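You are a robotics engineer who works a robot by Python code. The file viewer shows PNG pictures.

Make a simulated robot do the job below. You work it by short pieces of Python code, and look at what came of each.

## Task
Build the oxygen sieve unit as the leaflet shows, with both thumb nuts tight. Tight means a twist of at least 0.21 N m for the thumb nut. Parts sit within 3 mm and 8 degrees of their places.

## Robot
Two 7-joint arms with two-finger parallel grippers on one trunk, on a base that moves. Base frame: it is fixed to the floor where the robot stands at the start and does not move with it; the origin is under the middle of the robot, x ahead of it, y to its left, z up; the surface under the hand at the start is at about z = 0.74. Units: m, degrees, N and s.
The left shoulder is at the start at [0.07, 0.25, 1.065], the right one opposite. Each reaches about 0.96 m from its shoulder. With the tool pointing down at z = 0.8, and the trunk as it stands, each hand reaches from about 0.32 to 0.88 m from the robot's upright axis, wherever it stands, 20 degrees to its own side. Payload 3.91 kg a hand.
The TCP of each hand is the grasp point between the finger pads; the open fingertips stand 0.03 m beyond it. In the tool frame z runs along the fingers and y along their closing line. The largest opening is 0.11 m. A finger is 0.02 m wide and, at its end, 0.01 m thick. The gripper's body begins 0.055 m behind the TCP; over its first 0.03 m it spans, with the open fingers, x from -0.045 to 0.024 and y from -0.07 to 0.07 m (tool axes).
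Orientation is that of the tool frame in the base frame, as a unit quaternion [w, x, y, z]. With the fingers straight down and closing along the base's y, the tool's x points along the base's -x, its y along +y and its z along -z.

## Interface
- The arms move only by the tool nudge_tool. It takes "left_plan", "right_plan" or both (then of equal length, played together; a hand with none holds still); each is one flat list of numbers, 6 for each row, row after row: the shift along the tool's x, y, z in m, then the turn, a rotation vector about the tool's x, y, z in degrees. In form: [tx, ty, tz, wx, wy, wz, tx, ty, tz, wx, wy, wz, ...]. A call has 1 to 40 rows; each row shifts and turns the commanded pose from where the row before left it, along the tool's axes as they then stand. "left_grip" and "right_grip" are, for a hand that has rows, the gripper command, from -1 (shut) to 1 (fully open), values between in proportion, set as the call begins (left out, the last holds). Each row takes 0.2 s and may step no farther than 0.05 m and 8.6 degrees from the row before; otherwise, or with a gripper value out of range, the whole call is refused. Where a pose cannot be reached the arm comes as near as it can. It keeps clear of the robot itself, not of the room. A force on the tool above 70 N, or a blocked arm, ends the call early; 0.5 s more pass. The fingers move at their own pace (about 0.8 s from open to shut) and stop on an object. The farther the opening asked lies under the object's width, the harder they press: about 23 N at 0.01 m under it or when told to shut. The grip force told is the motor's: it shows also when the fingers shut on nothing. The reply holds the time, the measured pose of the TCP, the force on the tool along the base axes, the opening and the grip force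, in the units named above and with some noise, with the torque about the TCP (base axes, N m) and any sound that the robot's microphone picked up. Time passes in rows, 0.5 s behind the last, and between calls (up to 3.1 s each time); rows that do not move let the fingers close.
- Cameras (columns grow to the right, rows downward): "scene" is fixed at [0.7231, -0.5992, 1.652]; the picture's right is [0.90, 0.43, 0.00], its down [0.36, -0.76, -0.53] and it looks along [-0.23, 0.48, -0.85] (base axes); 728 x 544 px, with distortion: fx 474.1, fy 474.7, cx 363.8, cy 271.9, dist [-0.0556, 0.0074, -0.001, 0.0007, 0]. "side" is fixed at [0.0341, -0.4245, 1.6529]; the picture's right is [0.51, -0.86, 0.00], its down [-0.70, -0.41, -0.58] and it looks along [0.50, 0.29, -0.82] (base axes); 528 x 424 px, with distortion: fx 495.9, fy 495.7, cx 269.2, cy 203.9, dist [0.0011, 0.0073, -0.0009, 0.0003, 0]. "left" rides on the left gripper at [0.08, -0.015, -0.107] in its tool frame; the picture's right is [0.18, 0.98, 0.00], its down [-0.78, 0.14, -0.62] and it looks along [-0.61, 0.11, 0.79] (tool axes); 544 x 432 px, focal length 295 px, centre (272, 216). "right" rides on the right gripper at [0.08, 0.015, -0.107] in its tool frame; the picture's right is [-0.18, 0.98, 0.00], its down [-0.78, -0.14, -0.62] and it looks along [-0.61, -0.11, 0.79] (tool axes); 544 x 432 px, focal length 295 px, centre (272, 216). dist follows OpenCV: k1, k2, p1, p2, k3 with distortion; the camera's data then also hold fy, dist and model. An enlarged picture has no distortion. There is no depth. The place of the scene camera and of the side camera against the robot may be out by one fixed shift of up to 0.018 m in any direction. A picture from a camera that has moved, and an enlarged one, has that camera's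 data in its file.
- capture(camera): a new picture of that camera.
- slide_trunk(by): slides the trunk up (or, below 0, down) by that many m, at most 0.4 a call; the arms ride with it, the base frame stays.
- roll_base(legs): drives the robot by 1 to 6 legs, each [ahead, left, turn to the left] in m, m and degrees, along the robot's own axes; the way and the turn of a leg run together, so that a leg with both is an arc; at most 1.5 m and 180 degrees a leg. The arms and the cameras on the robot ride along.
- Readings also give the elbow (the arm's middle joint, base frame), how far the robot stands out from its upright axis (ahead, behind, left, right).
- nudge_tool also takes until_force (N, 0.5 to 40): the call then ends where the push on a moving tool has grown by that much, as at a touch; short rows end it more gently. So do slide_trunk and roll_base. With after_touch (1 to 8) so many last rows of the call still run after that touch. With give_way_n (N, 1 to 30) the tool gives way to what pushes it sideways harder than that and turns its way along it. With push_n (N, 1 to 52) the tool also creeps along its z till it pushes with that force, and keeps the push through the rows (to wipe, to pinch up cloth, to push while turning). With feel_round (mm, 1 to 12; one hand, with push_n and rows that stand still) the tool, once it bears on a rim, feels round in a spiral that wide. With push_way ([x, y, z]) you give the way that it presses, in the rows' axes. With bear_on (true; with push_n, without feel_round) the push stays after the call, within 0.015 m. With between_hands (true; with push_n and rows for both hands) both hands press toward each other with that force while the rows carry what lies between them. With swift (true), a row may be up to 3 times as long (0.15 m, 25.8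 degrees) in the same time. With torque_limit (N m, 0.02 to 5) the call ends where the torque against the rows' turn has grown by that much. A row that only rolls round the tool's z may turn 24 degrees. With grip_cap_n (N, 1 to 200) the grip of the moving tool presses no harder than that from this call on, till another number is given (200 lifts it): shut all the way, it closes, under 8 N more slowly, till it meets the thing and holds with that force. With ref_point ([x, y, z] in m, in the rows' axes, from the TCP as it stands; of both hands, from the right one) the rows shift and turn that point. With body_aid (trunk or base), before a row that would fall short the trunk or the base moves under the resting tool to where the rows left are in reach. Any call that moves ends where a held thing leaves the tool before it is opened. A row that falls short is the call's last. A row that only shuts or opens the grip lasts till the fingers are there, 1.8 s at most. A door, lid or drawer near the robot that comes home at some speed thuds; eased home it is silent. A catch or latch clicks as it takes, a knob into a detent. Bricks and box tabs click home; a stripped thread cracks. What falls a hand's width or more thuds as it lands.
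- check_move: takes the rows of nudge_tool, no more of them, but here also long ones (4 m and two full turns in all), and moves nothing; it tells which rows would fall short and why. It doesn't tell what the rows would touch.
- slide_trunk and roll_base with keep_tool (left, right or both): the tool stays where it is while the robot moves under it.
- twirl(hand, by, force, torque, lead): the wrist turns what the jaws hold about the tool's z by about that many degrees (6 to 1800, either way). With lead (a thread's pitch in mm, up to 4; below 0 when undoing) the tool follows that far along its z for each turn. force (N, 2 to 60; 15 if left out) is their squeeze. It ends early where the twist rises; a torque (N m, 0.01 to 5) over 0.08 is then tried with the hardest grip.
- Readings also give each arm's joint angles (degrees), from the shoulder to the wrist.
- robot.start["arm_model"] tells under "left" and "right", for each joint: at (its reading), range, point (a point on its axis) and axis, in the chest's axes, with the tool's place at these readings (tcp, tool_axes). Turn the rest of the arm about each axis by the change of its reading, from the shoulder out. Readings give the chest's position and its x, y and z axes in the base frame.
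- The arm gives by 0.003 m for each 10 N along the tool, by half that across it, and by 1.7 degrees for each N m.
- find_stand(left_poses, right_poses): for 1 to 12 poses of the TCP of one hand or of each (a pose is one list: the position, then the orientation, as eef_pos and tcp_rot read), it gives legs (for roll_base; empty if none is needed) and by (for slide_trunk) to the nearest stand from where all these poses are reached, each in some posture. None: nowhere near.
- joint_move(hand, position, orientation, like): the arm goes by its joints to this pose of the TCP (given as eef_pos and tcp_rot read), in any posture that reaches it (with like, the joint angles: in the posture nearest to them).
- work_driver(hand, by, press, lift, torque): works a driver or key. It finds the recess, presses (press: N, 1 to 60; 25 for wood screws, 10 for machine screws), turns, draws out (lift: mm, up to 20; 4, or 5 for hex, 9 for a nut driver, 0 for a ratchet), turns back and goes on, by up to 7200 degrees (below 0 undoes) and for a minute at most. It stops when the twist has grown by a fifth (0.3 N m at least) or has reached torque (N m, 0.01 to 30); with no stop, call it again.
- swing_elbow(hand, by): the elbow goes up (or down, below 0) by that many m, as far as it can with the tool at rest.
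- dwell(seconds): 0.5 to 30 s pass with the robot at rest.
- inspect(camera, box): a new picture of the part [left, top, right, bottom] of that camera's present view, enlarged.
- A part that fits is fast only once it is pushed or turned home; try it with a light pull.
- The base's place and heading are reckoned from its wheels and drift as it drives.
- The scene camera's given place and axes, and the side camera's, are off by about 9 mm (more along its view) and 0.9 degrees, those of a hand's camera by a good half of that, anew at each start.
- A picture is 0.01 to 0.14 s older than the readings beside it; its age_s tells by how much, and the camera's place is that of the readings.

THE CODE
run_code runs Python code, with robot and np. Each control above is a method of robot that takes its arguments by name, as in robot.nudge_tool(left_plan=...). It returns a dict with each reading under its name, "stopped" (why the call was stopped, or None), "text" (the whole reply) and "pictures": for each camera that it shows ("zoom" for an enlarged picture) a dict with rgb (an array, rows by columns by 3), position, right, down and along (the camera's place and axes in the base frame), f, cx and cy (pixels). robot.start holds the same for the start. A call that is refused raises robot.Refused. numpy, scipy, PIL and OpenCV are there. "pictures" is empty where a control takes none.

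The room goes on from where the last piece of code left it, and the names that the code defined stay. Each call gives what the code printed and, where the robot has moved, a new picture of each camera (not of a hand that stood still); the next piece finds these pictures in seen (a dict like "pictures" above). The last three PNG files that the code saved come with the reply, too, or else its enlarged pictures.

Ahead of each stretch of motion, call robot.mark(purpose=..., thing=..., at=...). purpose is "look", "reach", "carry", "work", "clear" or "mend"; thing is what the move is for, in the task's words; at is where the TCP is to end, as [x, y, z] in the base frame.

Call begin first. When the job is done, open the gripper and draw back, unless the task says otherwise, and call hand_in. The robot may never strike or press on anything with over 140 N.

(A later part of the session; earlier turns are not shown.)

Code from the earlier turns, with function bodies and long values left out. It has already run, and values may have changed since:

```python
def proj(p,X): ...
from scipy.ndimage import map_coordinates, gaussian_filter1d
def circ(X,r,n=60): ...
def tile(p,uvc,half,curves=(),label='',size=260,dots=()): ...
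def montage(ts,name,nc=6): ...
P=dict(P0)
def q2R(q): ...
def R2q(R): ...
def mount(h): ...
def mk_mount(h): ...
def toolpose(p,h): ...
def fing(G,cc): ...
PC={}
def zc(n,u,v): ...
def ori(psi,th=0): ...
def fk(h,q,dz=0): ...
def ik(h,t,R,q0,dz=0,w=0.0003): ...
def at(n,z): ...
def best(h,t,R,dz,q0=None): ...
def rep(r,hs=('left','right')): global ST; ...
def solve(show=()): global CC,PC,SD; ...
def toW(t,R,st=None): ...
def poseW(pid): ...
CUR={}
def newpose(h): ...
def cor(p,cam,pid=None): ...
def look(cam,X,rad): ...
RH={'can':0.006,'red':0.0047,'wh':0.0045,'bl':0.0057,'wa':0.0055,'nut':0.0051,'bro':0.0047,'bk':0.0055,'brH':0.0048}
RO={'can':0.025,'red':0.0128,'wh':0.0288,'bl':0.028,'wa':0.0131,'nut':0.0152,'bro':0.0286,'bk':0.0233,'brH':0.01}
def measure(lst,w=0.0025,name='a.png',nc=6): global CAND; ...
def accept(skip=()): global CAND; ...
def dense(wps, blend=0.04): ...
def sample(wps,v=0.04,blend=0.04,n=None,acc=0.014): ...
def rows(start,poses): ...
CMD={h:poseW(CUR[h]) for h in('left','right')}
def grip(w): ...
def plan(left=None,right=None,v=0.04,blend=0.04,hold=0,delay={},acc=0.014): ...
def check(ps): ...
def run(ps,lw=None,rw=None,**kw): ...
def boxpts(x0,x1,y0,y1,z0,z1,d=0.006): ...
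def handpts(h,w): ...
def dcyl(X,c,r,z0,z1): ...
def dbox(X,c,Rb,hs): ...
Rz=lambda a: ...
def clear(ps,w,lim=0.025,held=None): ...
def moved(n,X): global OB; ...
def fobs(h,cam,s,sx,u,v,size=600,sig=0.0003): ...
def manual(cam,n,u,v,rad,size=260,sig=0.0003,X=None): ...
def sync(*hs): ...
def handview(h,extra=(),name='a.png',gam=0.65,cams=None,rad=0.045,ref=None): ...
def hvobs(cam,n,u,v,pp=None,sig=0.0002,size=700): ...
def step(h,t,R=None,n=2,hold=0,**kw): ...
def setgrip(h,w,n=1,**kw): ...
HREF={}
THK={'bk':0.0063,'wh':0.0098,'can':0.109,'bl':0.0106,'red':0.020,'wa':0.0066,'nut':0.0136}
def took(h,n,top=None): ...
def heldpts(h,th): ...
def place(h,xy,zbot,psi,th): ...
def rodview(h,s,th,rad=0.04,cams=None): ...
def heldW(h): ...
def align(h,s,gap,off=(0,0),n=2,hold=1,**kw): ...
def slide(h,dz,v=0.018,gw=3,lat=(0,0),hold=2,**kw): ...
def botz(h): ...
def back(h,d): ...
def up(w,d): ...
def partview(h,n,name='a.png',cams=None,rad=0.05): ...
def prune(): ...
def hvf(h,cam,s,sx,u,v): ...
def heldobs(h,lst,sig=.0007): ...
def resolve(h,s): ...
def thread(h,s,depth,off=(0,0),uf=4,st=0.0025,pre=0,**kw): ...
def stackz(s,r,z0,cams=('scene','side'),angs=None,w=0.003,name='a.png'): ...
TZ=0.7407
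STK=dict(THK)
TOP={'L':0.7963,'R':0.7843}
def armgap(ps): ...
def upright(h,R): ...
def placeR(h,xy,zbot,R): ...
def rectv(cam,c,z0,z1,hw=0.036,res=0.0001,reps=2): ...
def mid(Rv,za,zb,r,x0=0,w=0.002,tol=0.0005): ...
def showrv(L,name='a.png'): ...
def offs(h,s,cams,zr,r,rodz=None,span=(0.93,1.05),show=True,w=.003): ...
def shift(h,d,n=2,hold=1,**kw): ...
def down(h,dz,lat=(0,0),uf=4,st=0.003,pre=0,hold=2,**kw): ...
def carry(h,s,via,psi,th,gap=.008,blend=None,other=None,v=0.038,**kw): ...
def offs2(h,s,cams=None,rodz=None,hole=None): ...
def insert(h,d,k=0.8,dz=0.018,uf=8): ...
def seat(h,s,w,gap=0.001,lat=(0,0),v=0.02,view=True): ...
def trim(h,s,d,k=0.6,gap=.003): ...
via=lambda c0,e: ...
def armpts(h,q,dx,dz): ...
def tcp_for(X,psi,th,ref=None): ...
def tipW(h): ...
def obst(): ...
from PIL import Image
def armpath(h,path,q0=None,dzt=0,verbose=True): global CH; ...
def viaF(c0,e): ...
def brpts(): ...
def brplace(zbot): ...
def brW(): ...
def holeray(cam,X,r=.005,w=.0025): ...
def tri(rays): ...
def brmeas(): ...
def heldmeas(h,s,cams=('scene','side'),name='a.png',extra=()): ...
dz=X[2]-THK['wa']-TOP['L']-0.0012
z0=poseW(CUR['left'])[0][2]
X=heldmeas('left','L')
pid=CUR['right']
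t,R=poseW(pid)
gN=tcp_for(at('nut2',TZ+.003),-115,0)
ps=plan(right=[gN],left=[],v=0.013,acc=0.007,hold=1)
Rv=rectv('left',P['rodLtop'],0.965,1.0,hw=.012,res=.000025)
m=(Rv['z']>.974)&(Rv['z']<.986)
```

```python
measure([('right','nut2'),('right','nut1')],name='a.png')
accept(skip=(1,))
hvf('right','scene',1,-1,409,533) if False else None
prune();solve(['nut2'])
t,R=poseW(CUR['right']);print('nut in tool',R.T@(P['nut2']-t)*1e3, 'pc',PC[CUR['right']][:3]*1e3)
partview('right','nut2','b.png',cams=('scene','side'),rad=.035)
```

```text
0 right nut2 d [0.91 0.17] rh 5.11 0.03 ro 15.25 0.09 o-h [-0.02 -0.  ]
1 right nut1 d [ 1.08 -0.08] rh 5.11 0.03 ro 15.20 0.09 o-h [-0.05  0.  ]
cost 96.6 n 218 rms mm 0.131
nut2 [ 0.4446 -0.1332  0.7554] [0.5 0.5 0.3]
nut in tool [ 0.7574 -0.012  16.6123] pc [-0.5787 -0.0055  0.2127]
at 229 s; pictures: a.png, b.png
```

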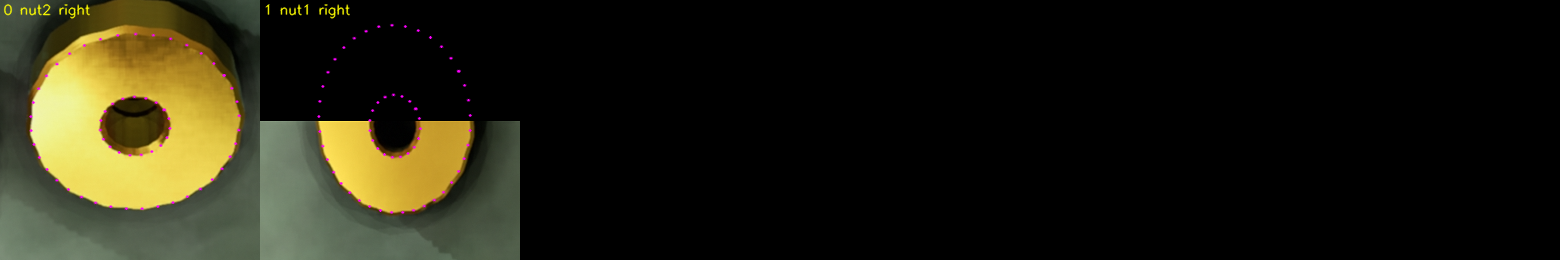

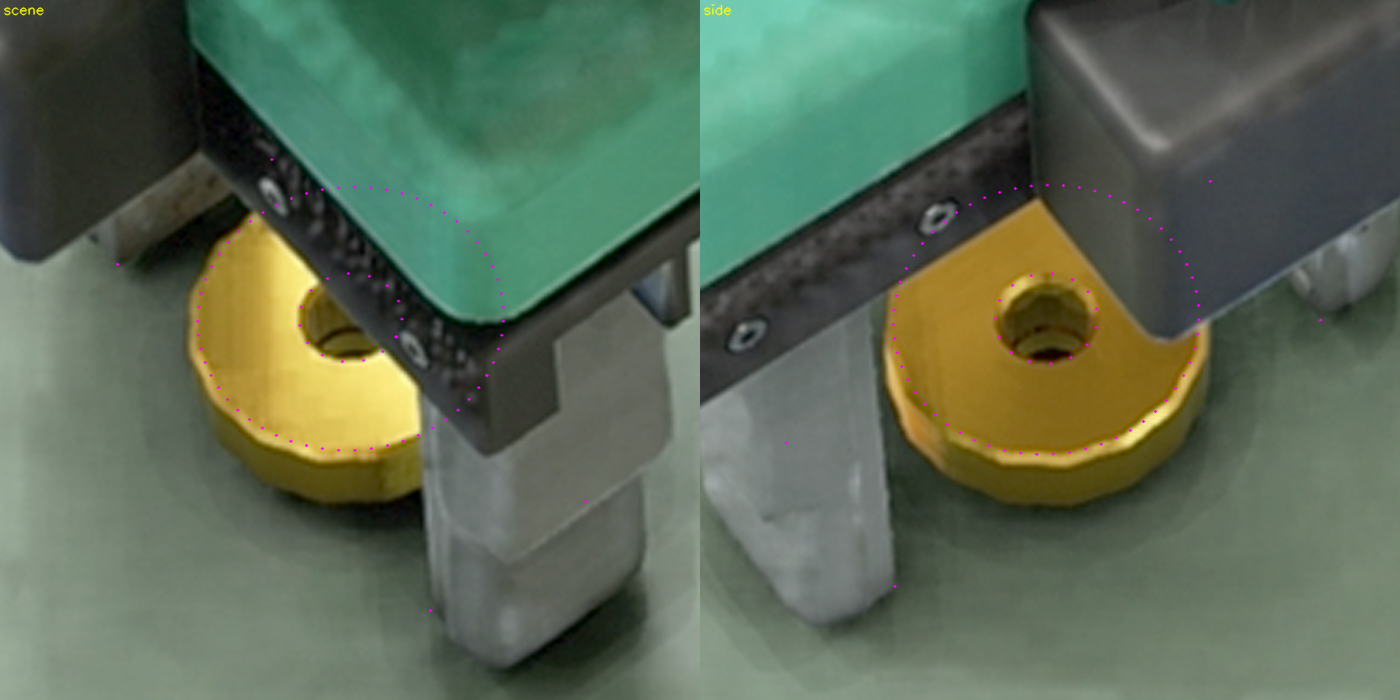

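```python
r=setgrip('right',0.019)
took('right','nut2')
handview('right',[circ(heldW('right'),RO['nut']),circ(heldW('right'),RH['nut'],16)],ref=HREF['right'],cams=('right',))
o,d,rh,eh,p_,Xh=holeray('right',heldW('right'),RH['nut'])
t,R=poseW(CUR['right']);print('hole in tool',R.T@(Xh-t)*1e3,rh,eh)
```

```text
t 230.0 stopped: None
  right [0.4453, -0.1346, 0.7718] F [0.0, -0.8, 0.6] T [0.0, -0.01, 0.02] w 0.0311 gf 23.1 q [58.8, 39.0, -95.5, 115.9, -123.6, 78.8, 15.9] elb [0.3731, -0.4901, 1.0479]
  ["right joints allow a turn about the tool's z of: [200.0, -210.0]"] chest [0.0302, -0.0023, 1.2129] base [0.0274, -0.0025, -0.2]
   right meas-cmd mm [-0.4 -0.7 -0.7] deg [ 0.21 -0.16  0.  ]
held top in tool [0.0008 0.     0.0165]
hole in tool [ 1.1076  0.1814 16.4959] 0.0051369192496058666 3.10232357497945e-05
at 230 s; pictures: scene, right, side, a.png
```

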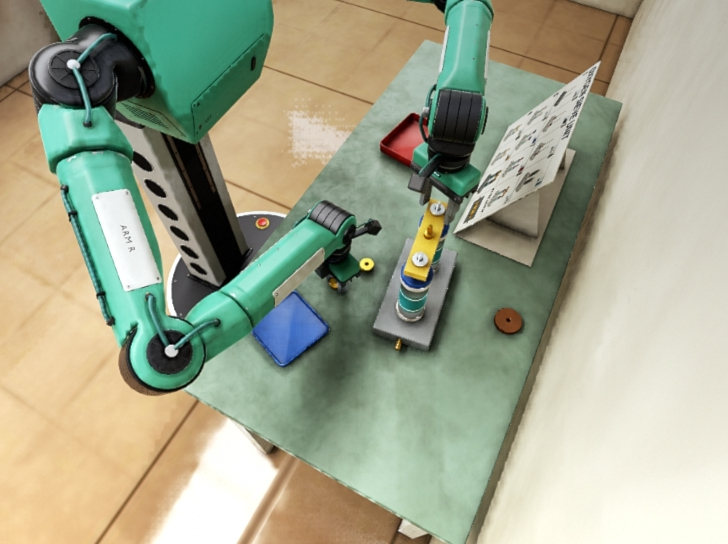

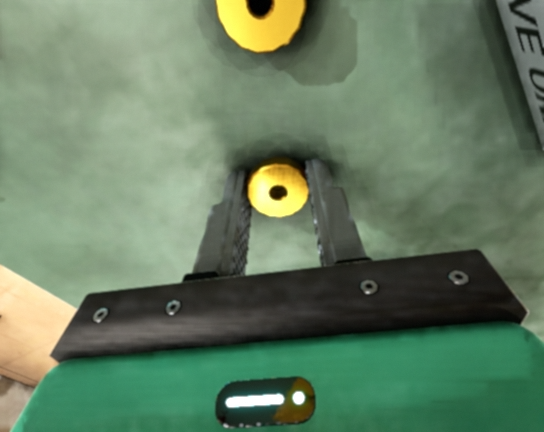

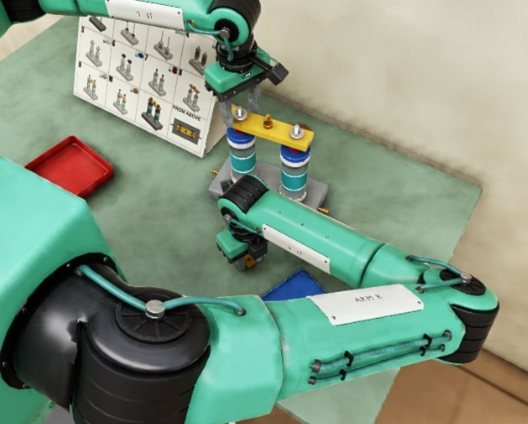

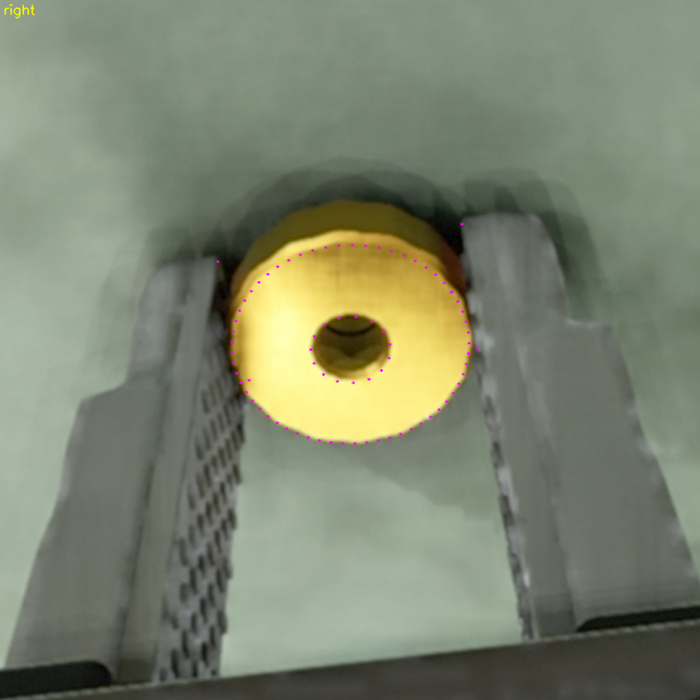

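```python
HREF['right']=np.array([.001,0,.0167]);P['Hnut2']=HREF['right'].copy()
c1=CMD['right'];e=place('right',P['rodRtop'],P['rodRtop'][2]+.006,-115,0)
wr=[(c1[0]+[.003,-.01,.085],c1[1]),(np.array([.50,-.25,.97]),c1[1]),(np.array([.595,-.19,e[0][2]+.04]),c1[1]),up(e,.024),up(e,.009)]
pr=sample([c1]+wr,.038,[.05,.08,.05,.02])+[up(e,.005),up(e,.002),e,e]
t,R=poseW(CUR['left']);CMD['left']=(0.5*(t+CMD['left'][0]),CMD['left'][1])
c0=CMD['left'];gN1=tcp_for(at('nut1',TZ+.003),68,0)
wl=[(c0[0]+[0,0,.06],c0[1]),(np.array([.51,.08,1.03]),c0[1]),(np.array([.465,.02,.89]),c0[1]),up(gN1,.06),up(gN1,.03)]
pl=sample([c0]+wl,.034,[.025,.07,.05,.02])
print(len(pl),len(pr))
n=max(len(pl),len(pr))
ps={'left':pl+[pl[-1]]*(n-len(pl)),'right':pr+[pr[-1]]*(n-len(pr))}
clear({'right':ps['right']},.031,lim=.04,held=heldpts('right',0));clear({'left':ps['left']},.05,lim=.04);armgap(ps);c=check(ps)
armpath('left',pl[::4]+[gN1]);print();armpath('right',pr[::4]);
```

```text
18 20
clear right ['fing-table 1.8', 'fing-rodR 13.7', 'fing-stackR 25.4', 'fing-bridge 32.9', 'held-table 0.4', 'held-rodR 13.7', 'held-stackR 24.0', 'held-bridge 31.5']
clear left ['fing-table 31.8', 'fing-nut1 19.3', 'fing-rodL 20.8', 'fing-stackL 10.6', 'fing-base 27.7', 'fing-bridge 2.2', 'body-stackL 26.9', 'body-bridge 34.0']
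hands apart 0.04
rows [20, 20] every row is in reach
(array([ 0.606, -0.028,  1.007]), array([ 88.,  14., -89.,  88., -92.,  90., -37.]), np.float64(0.0), array([0.489, 0.324, 1.198]), array([ 0.606, -0.028,  1.197]), {'leaflet': 0.281, 'rodL': 0.206, 'rodR': 0.233, 'stackL': 0.224, 'wall': 0.294})
(array([0.561, 0.023, 1.045]), array([ 90.,  22., -87., 102., -89.,  93., -33.]), np.float64(0.0), array([0.474, 0.383, 1.217]), array([0.561, 0.023, 1.235]), {'leaflet': 0.324, 'rodL': 0.252, 'rodR': 0.297, 'stackL': 0.267, 'wall': 0.339})
(array([0.496, 0.059, 0.983]), array([ 85.,  29., -91., 116., -95.,  89., -25.]), np.float64(0.0), array([0.454, 0.427, 1.183]), array([0.496, 0.059, 1.173]), {'leaflet': 0.331, 'rodL': 0.227, 'rodR': 0.294, 'stackL': 0.236, 'wall': 0.404})
(array([ 0.471, -0.   ,  0.878]), array([  76.,   20.,  -98.,  110., -107.,   83.,  -20.]), np.float64(0.0), array([0.467, 0.367, 1.119]), array([ 0.471, -0.   ,  1.068]), {'leaflet': 0.305, 'rodL': 0.155, 'rodR': 0.214, 'stackL': 0.156, 'wall': 0.429})
(array([ 0.484, -0.063,  0.808]), array([  71.,   10., -101.,   97., -111.,   79.,  -21.]), np.float64(0.0), array([0.47 , 0.298, 1.078]), array([ 0.484, -0.063,  0.998]), {'leaflet': 0.273, 'rodL': 0.122, 'rodR': 0.152, 'stackL': 0.115, 'wall': 0.416})
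(array([ 0.484, -0.063,  0.773]), array([  68.,    9., -103.,   93., -113.,   76.,  -22.]), np.float64(0.0), array([0.463, 0.294, 1.06 ]), array([ 0.484, -0.063,  0.963]), {'leaflet': 0.261, 'rodL': 0.121, 'rodR': 0.152, 'stackL': 0.103, 'wall': 0.416})

(array([ 0.445, -0.134,  0.782]), array([  60.,   39.,  -95.,  116., -122.,   80.,   16.]), np.float64(0.0), array([ 0.373, -0.49 ,  1.048]), array([ 0.445, -0.134,  0.972]), {'leaflet': 0.363, 'rodL': 0.191, 'rodR': 0.17, 'stackL': 0.171, 'wall': 0.455})
(array([ 0.465, -0.178,  0.895]), array([  69.,   48.,  -88.,  124., -109.,   87.,   12.]), np.float64(0.0), array([ 0.362, -0.533,  1.112]), array([ 0.465, -0.178,  1.085]), {'leaflet': 0.42, 'rodL': 0.225, 'rodR': 0.181, 'stackL': 0.225, 'wall': 0.435})
(array([ 0.524, -0.23 ,  0.993]), array([ 78.,  53., -81., 118., -96.,  93.,   0.]), np.float64(0.0), array([ 0.35 , -0.557,  1.164]), array([ 0.523, -0.23 ,  1.183]), {'leaflet': 0.455, 'rodL': 0.29, 'rodR': 0.23, 'stackL': 0.295, 'wall': 0.377})
(array([ 0.606, -0.167,  1.061]), array([ 86.,  38., -79., 102., -92.,  99.,  -2.]), np.float64(0.0), array([ 0.422, -0.483,  1.192]), array([ 0.606, -0.167,  1.251]), {'leaflet': 0.405, 'rodL': 0.294, 'rodR': 0.261, 'stackL': 0.306, 'wall': 0.294})
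(array([ 0.618, -0.142,  1.033]), array([ 84.,  34., -80.,  98., -94.,  97.,  -2.]), np.float64(0.0), array([ 0.436, -0.461,  1.18 ]), array([ 0.618, -0.141,  1.223]), {'leaflet': 0.366, 'rodL': 0.258, 'rodR': 0.231, 'stackL': 0.271, 'wall': 0.282})
at 230 s; pictures: scene, side
```

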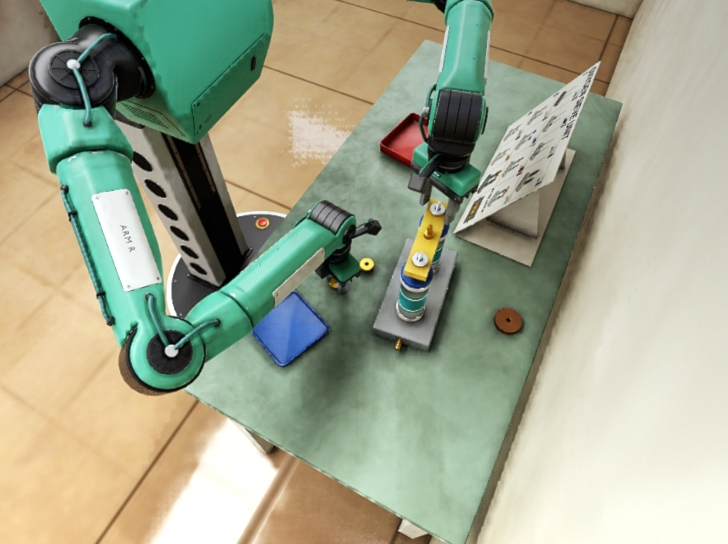

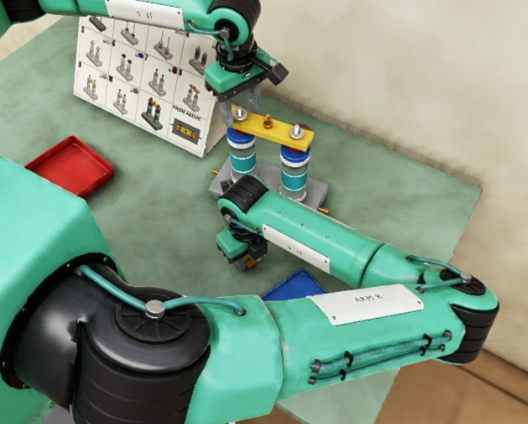

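```python
wr=[(c1[0]+[.0,-.02,.07],c1[1]),(np.array([.49,-.28,.93]),c1[1]),(np.array([.60,-.215,e[0][2]+.04]),c1[1]),up(e,.024),up(e,.009)]
pr=sample([c1]+wr,.038,[.04,.08,.05,.02])+[up(e,.005),up(e,.002),e,e]
wl=[(c0[0]+[0,0,.06],c0[1]),(np.array([.52,.125,1.04]),c0[1]),(np.array([.465,.05,.89]),c0[1]),up(gN1,.06),up(gN1,.03)]
pl=sample([c0]+wl,.034,[.025,.07,.05,.02])
print(len(pl),len(pr))
n=max(len(pl),len(pr))
ps={'left':pl+[pl[-1]]*(n-len(pl)),'right':pr+[pr[-1]]*(n-len(pr))}
clear({'right':ps['right']},.031,lim=.04,held=heldpts('right',0));clear({'left':ps['left']},.05,lim=.04);armgap(ps)
for i in range(0,n,2): armgap({h:[ps[h][i]] for h in ps})
c=check(ps)
```

```text
20 21
clear right ['fing-table 1.8', 'fing-rodR 13.7', 'fing-stackR 25.4', 'fing-bridge 32.9', 'held-table 0.4', 'held-rodR 13.7', 'held-stackR 24.0', 'held-bridge 31.5']
clear left ['fing-table 31.8', 'fing-nut1 19.3', 'fing-rodL 20.8', 'fing-stackL 10.6', 'fing-base 27.7', 'fing-bridge 2.2', 'body-stackL 25.1', 'body-bridge 33.7']
hands apart 0.038
hands apart 0.091
hands apart 0.098
hands apart 0.109
hands apart 0.17
hands apart 0.181
hands apart 0.169
hands apart 0.154
hands apart 0.089
hands apart 0.04
hands apart 0.04
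hands apart 0.041
rows [21, 21] every row is in reach
at 230 s; pictures: scene, side
```

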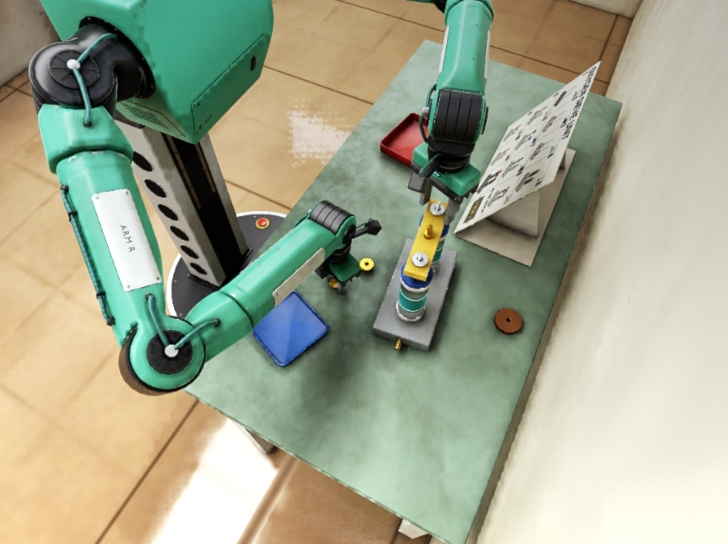

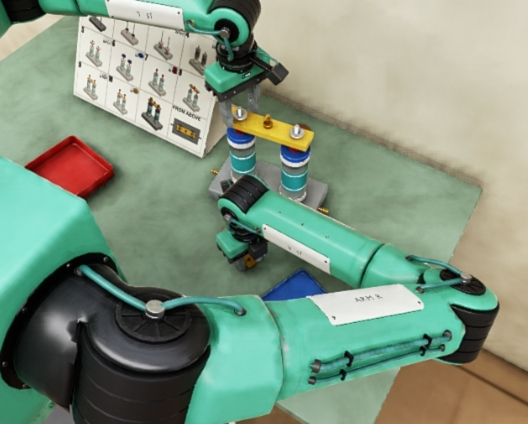

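```python
wr=[(c1[0]+[.003,-.015,.08],c1[1]),(np.array([.50,-.25,.96]),c1[1]),(np.array([.595,-.19,e[0][2]+.04]),c1[1]),up(e,.024),up(e,.009)]
pr=sample([c1]+wr,.038,[.05,.08,.05,.02])+[up(e,.005),up(e,.002),e,e]
wl=[(c0[0]+[0,0,.06],c0[1]),(np.array([.52,.09,1.04]),c0[1]),(np.array([.47,.065,.90]),c0[1])]
pl=sample([c0]+wl,.034,[.025,.07])
n=max(len(pl),len(pr))
ps={'left':pl+[pl[-1]]*(n-len(pl)),'right':pr+[pr[-1]]*(n-len(pr))}
clear({'right':ps['right']},.031,lim=.03,held=heldpts('right',0));clear({'left':ps['left']},.05,lim=.04);armgap(ps)
c=check(ps)
assert 'every row' in c['text']
robot.mark(purpose='carry',thing='thumb nut',at=place('right',P['rodRtop'],P['rodRtop'][2]-.003,-115,0)[0].tolist())
r=run(ps)
X=heldmeas('right','R')
```

```text
clear right ['fing-table 1.8', 'fing-rodR 13.7', 'fing-stackR 25.4', 'held-table 0.4', 'held-rodR 13.7', 'held-stackR 24.0']
clear left ['fing-rodL 20.8', 'fing-stackL 10.6', 'fing-bridge 2.2']
hands apart 0.075
rows [20, 20] every row is in reach
t 234.1 stopped: None
  left [0.4698, 0.0627, 0.8996] F [-0.3, -0.3, 0.0] T [0.01, -0.02, -0.02] w 0.0497 gf 0.1 q [77.8, 30.2, -96.7, 118.2, -105.7, 83.8, -21.7] elb [0.4449, 0.4313, 1.137]
  right [0.6175, -0.1401, 1.0279] F [0.0, -0.3, -0.6] T [-0.01, 0.01, 0.02] w 0.0311 gf 22.9 q [83.3, 34.3, -80.1, 99.2, -94.7, 96.6, -1.4] elb [0.4314, -0.4624, 1.1805]
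  ["left joints allow a turn about the tool's z of: [150.0, -210.0]", "right joints allow a turn about the tool's z of: [170.0, -170.0]"] chest [0.0305, -0.0006, 1.2145] base [0.0274, -0.0025, -0.2]
   left meas-cmd mm [-0.7 -0.4  1. ] deg [0.03 0.08 0.53]
   right meas-cmd mm [-1.1  2.5  0.6] deg [ 0.25 -0.1   0.15]
[(np.float64(5.14), 0.04), (np.float64(5.13), 0.12)]
tri-rod [-1.3652  1.8498 21.7215] res [0.19 0.19] pred-rod [-1.1063  2.5371 21.2655] gap 7.021498023929262
at 234 s; pictures: scene, right, left, side, a.png
```

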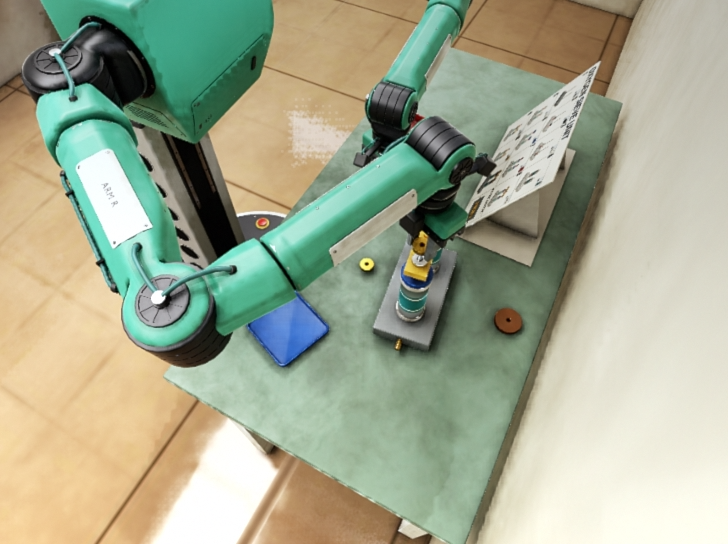

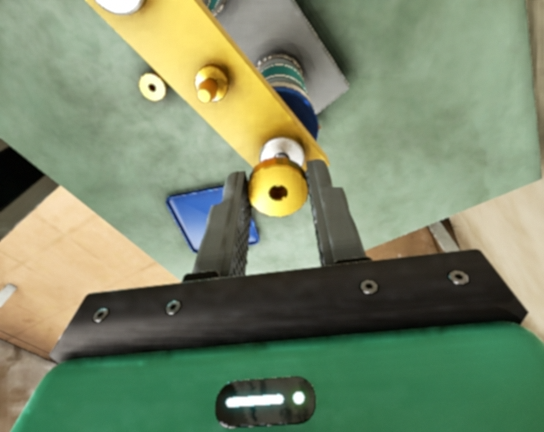

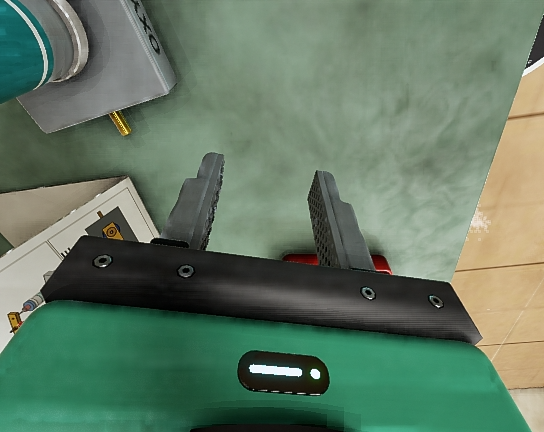

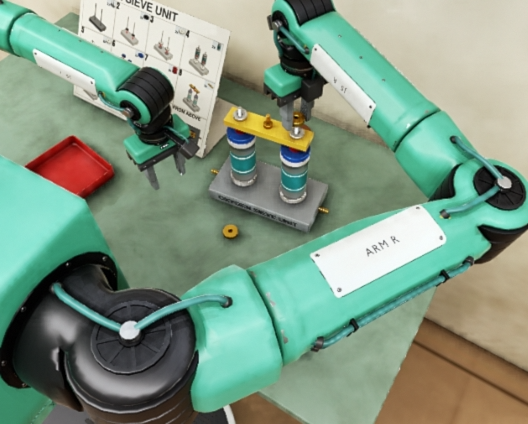

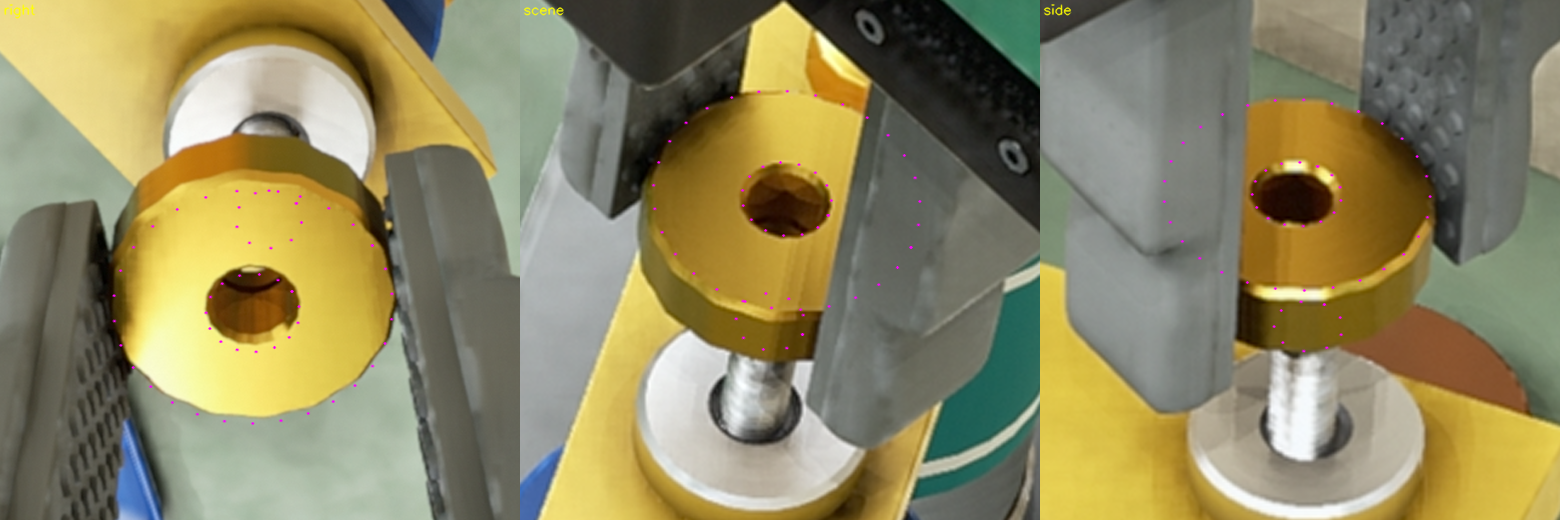

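```python
T=P['rodRtop'];d=X-T
t,R=CMD['right']
r=step('right',t+np.r_[-0.85*d[:2],-(d[2]-THK['nut']-.0025)],n=2,hold=1)
X=heldmeas('right','R')
```

```text
t 234.8 stopped: None
  right [0.6202, -0.1409, 1.0215] F [0.3, 0.6, 0.9] T [0.01, 0.02, 0.03] w 0.0311 gf 23.3 q [83.9, 34.5, -81.5, 98.9, -94.4, 95.4, -1.8] elb [0.4295, -0.4636, 1.1822]
  ["right joints allow a turn about the tool's z of: [170.0, -170.0]"] chest [0.0308, -0.0011, 1.2128] base [0.0274, -0.0025, -0.2]
   right meas-cmd mm [-0.1  0.6 -0.4] deg [ 0.24 -0.1   0.14]
[(np.float64(5.14), 0.05), (np.float64(5.15), 0.05)]
tri-rod [ 0.5004 -0.2034 15.5879] res [0.15 0.15] pred-rod [ 1.0817 -0.8669 15.7673] gap 0.8879389626820222
at 235 s; pictures: scene, right, side, a.png
```

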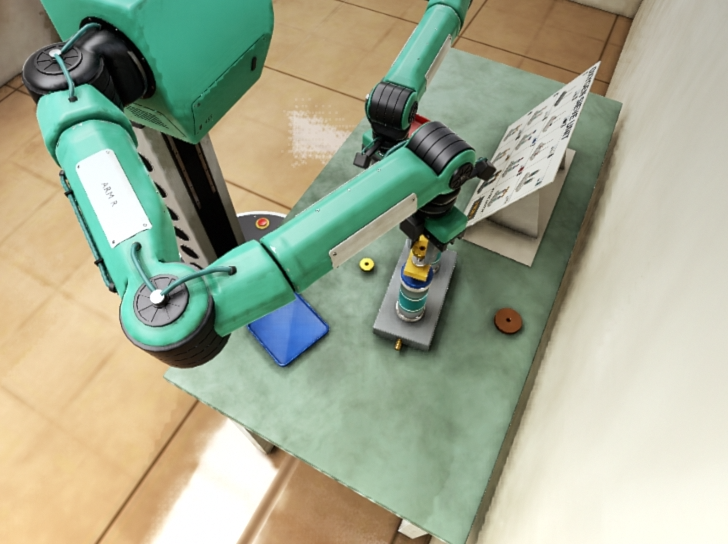

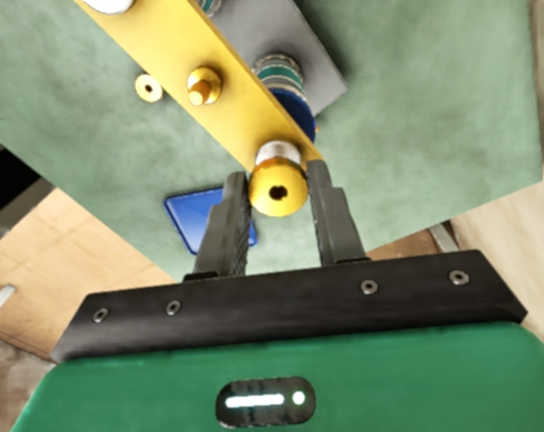

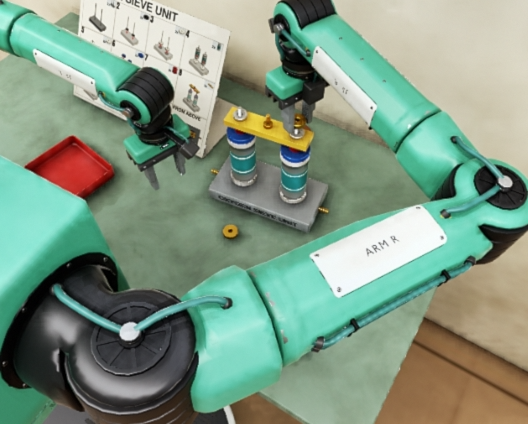

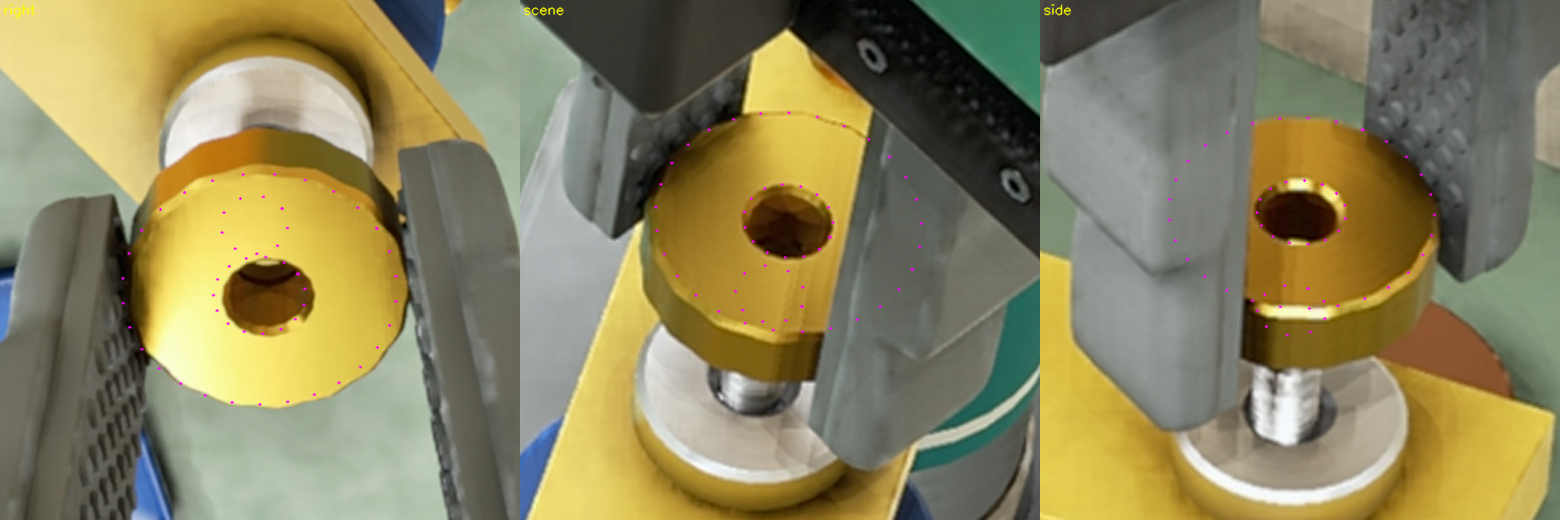

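```python
r=down('right',0.0105,lat=(-.0004,.0002),uf=3,st=0.0015,give_way_n=2,hold=1)
X=heldmeas('right','R')
```

```text
t 236.6 stopped: None
  right [0.6198, -0.1413, 1.0128] F [0.3, -0.3, -0.8] T [-0.02, 0.0, 0.01] w 0.0311 gf 22.9 q [83.1, 34.6, -81.9, 98.9, -95.2, 94.6, -1.8] elb [0.4329, -0.465, 1.1763]
  ["right joints allow a turn about the tool's z of: [170.0, -170.0]"] chest [0.0308, -0.0011, 1.2129] base [0.0274, -0.0025, -0.2]
   right meas-cmd mm [-1.3  1.  -1. ] deg [ 0.18 -0.05  0.07]
[(np.float64(5.18), 0.05), (np.float64(5.18), 0.09)]
tri-rod [ 0.1641 -0.2177  5.6155] res [0.07 0.07] pred-rod [-0.5219 -0.345   4.6866] gap -9.084473085196109
at 237 s; pictures: scene, right, side, a.png
```

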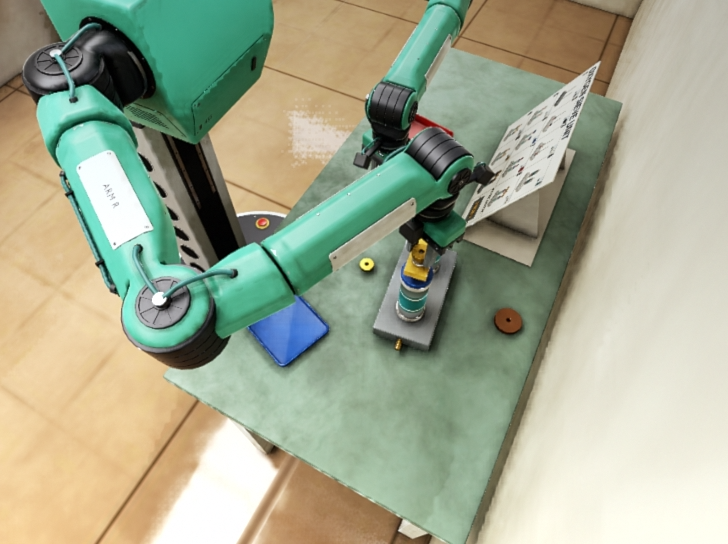

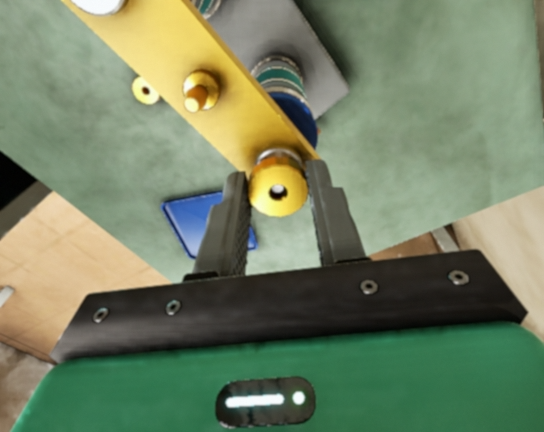

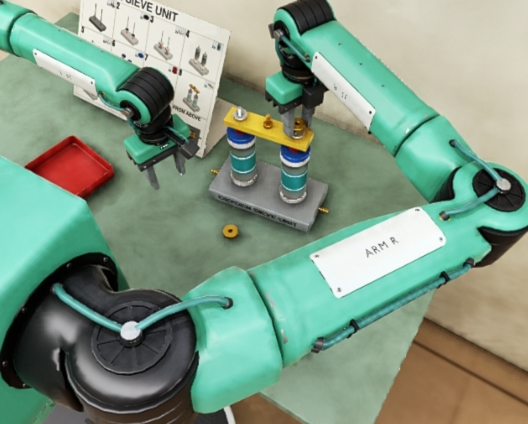

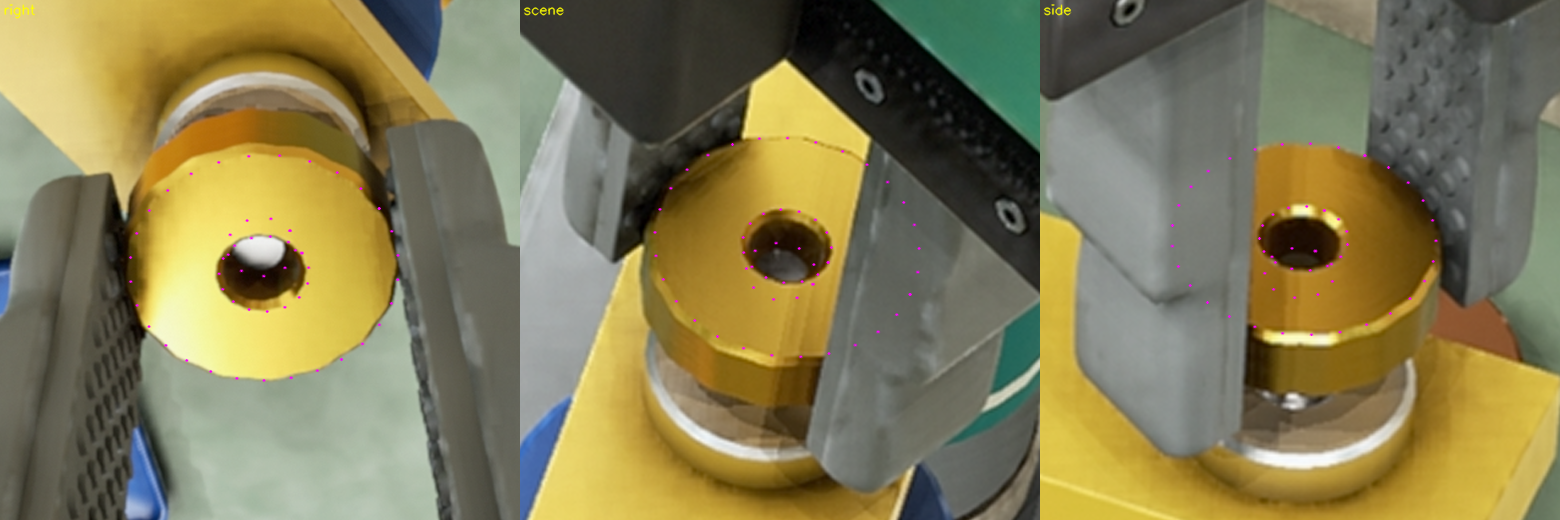

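```python
r=down('right',0.009,lat=(0,0),uf=3,st=0.0015,give_way_n=2,hold=1)
X=heldmeas('right','R');print('over washer',(X[2]-THK['nut']-TOP['R'])*1e3)
```

```text
t 237.6 stopped: stopped in row 3 (right hand): the force on the tool changed by as much as was asked; the commanded pose now lies on the row's line, as far along as the tool got
  right [0.62, -0.1419, 1.0116] F [0.4, -0.7, 0.7] T [0.02, 0.0, 0.0] w 0.0311 gf 22.4 q [83.0, 34.5, -82.0, 99.0, -95.4, 94.5, -1.7] elb [0.431, -0.4646, 1.1759]
  ["right joints allow a turn about the tool's z of: [170.0, -170.0]", "stopped in row 3 (right hand): the force on the tool changed by as much as was asked; the commanded pose now lies on the row's line, as far along as the tool got"] chest [0.0308, -0.0012, 1.2129] base [0.0274, -0.0025, -0.2]
   right meas-cmd mm [-1.9  1.1  6.1] deg [ 0.21 -0.13  0.08]
[(np.float64(5.18), 0.07), (np.float64(5.21), 0.07)]
tri-rod [ 0.0195 -0.0219  3.3634] res [0.13 0.13] pred-rod [-1.1232 -0.1838  2.7808] gap -11.336553389888927
over washer 6.620689593385798
at 238 s; pictures: scene, side, a.png
```

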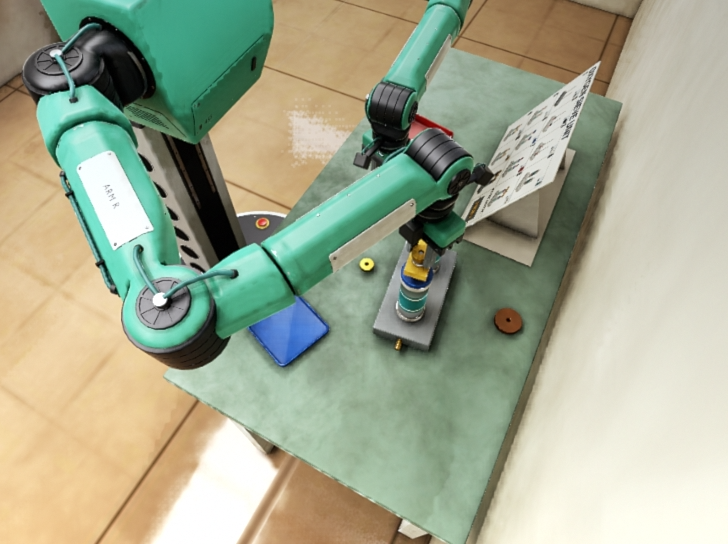

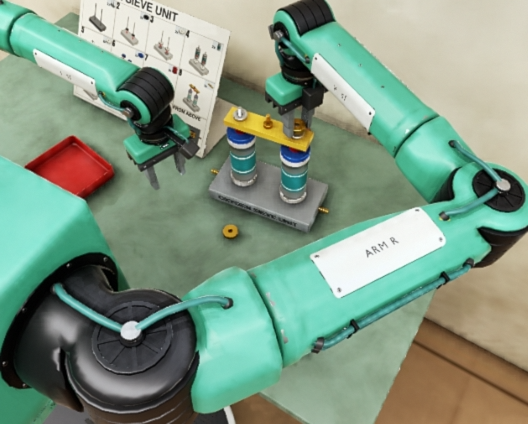

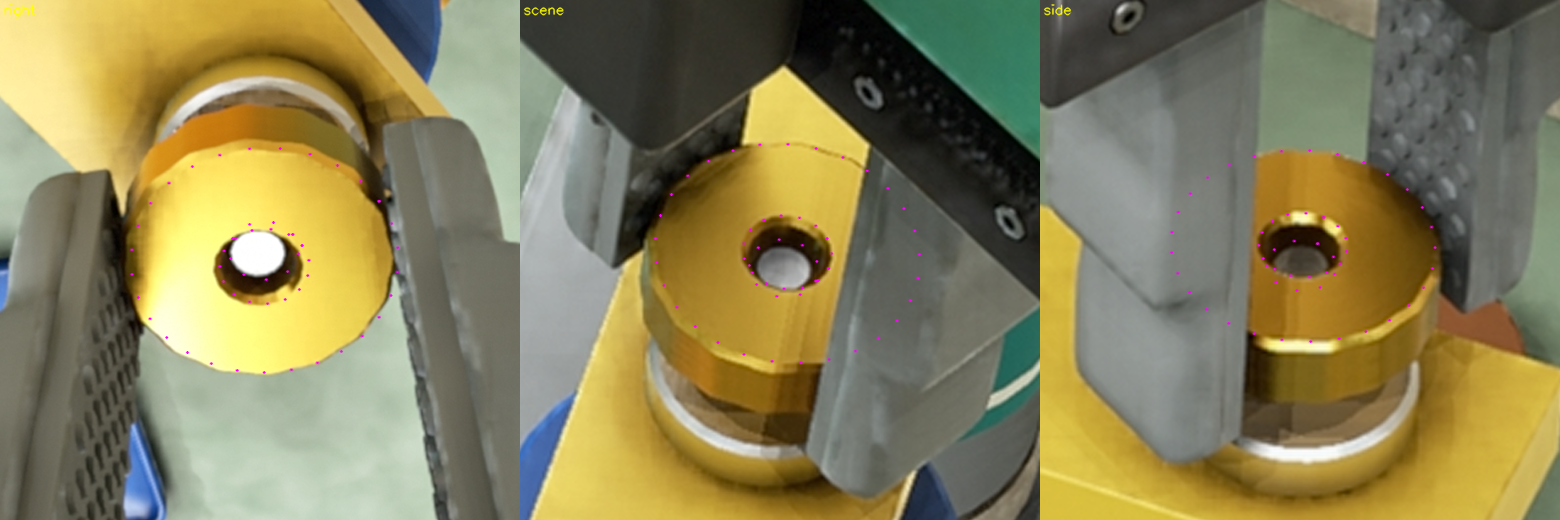

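```python
def raw(h,rws,**kw):
    r=rep(robot.nudge_tool(**{h+'_plan':[float(x) for x in np.ravel(rws)]},**kw),[h]);newpose(h);sync(h);return r
def psi_of(R): return np.degrees(np.arctan2(-R[1,0],-R[0,0]))
def nutmeas(h,s,name='a.png',cams=('scene','side'),z=None):
    T=P['rod%stop'%s];t,R=poseW(CUR[h]);ts=[]
    H=at('rod%stop'%s,z if z is not None else heldW(h)[2])
    for cam in (h,)+tuple(cams):
        q=look(cam,H,.03);uv=proj(q,H)[0];half=q['f']*.03/np.dot(H-q['position'],q['along'])
        q=dict(q);q['rgb']=(255*(q['rgb']/255.)**.8).astype(np.uint8)
        ts.append(tile(q,uv,half,[circ(H,RH['nut'],16),circ(H,RO['nut'],30),circ(T,.003,10)],cam,size=520))
    montage(ts,name,len(ts))
    o,d,rh,eh,p_,Xh=holeray(h,H,RH['nut'],.003)
    print('psi %.1f'%psi_of(R),'hole in tool',R.T@(Xh-t)*1e3,'rh %.2f e %.2f'%(rh*1e3,eh*1e3),'tcp-rod',(t-T)*1e3)
nutmeas('right','R',z=X[2])
robot.mark(purpose='work',thing='thumb nut',at=CMD['right'][0].tolist())
r=raw('right',[[0,0,0,0,0,a] for a in(8,16,22,22,22,22,18,10)],push_n=4,ref_point=[.001,0,.0167],torque_limit=.15)
nutmeas('right','R')
```

```text
psi -114.9 hole in tool [ 1.5109  0.2427 16.1197] rh 5.12 e 0.03 tcp-rod [-1.5836 -1.1516 19.4764]
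t 239.8 stopped: None
  right [0.6197, -0.1399, 1.0102] F [0.3, -1.6, 3.3] T [0.02, 0.03, 0.03] w 0.0311 gf 22.7 q [78.4, 33.6, -75.9, 98.9, -98.8, 98.5, 138.2] elb [0.4322, -0.4588, 1.1502]
  ["right joints allow a turn about the tool's z of: [40.0, -310.0]"] chest [0.0306, -0.0013, 1.2129] base [0.0274, -0.0025, -0.2]
psi 104.7 hole in tool [ 1.0713  0.1445 16.6992] rh 5.16 e 0.03 tcp-rod [-0.3727  0.7591 19.2046]
at 240 s; pictures: scene, right, side, a.png
```

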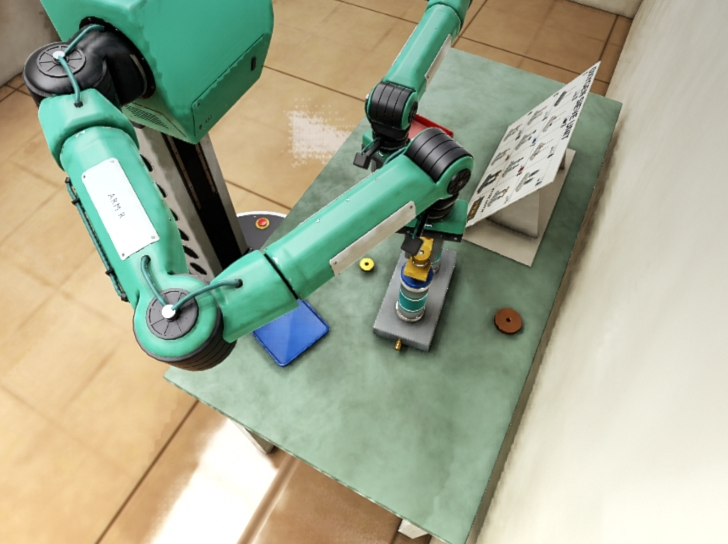

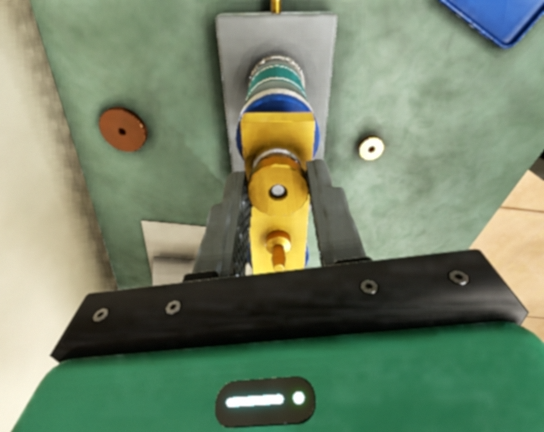

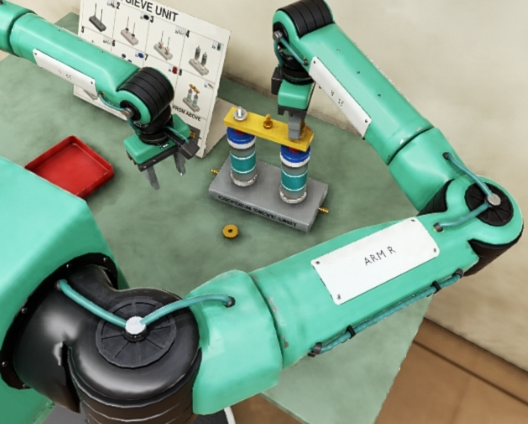

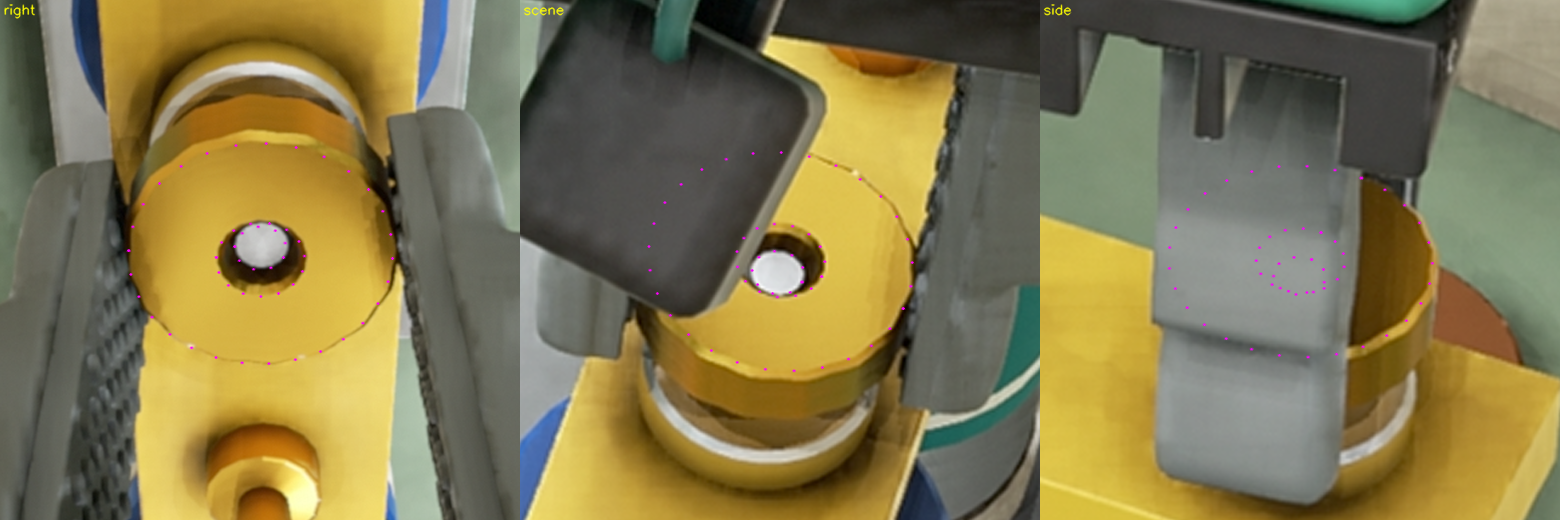

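```python
r=raw('right',[[0]*6,[.00105,0,0,0,0,0]]+[[0,0,0,0,0,-a] for a in(10,20,24,24,24,24,14)],right_grip=grip(0.040))
H=at('rodRtop',P['rodRtop'][2]+.0027)
rs=[holeray(cam,H,RH['nut'],.002) for cam in('scene','side')];X,res=tri(rs);print('nut top',(X-P['rodRtop'])*1e3,res,[(r_[2],r_[3]) for r_ in rs])
nutmeas('right','R',z=X[2])
```

```text
t 243.1 stopped: None
  right [0.6178, -0.1395, 1.0073] F [0.1, -0.1, -0.3] T [-0.01, 0.02, -0.03] w 0.0405 gf 0.0 q [81.6, 34.2, -80.6, 99.0, -96.6, 95.4, -1.7] elb [0.4318, -0.4601, 1.1677]
  ["right joints allow a turn about the tool's z of: [180.0, -170.0]"] chest [0.0306, -0.0012, 1.2129] base [0.0274, -0.0025, -0.2]
nut top [-0.0182  0.0075  2.9218] [np.float64(0.15680501596809432), np.float64(0.15680501596802138)] [(np.float64(0.005150306728209127), 4.896823514731127e-05), (np.float64(0.0051601028104547335), 6.0161991403156166e-05)]
psi -114.8 hole in tool [-0.0971  1.3387 14.4192] rh 5.14 e 0.03 tcp-rod [-0.5712  0.1656 17.3351]
at 243 s; pictures: scene, right, side, a.png
```

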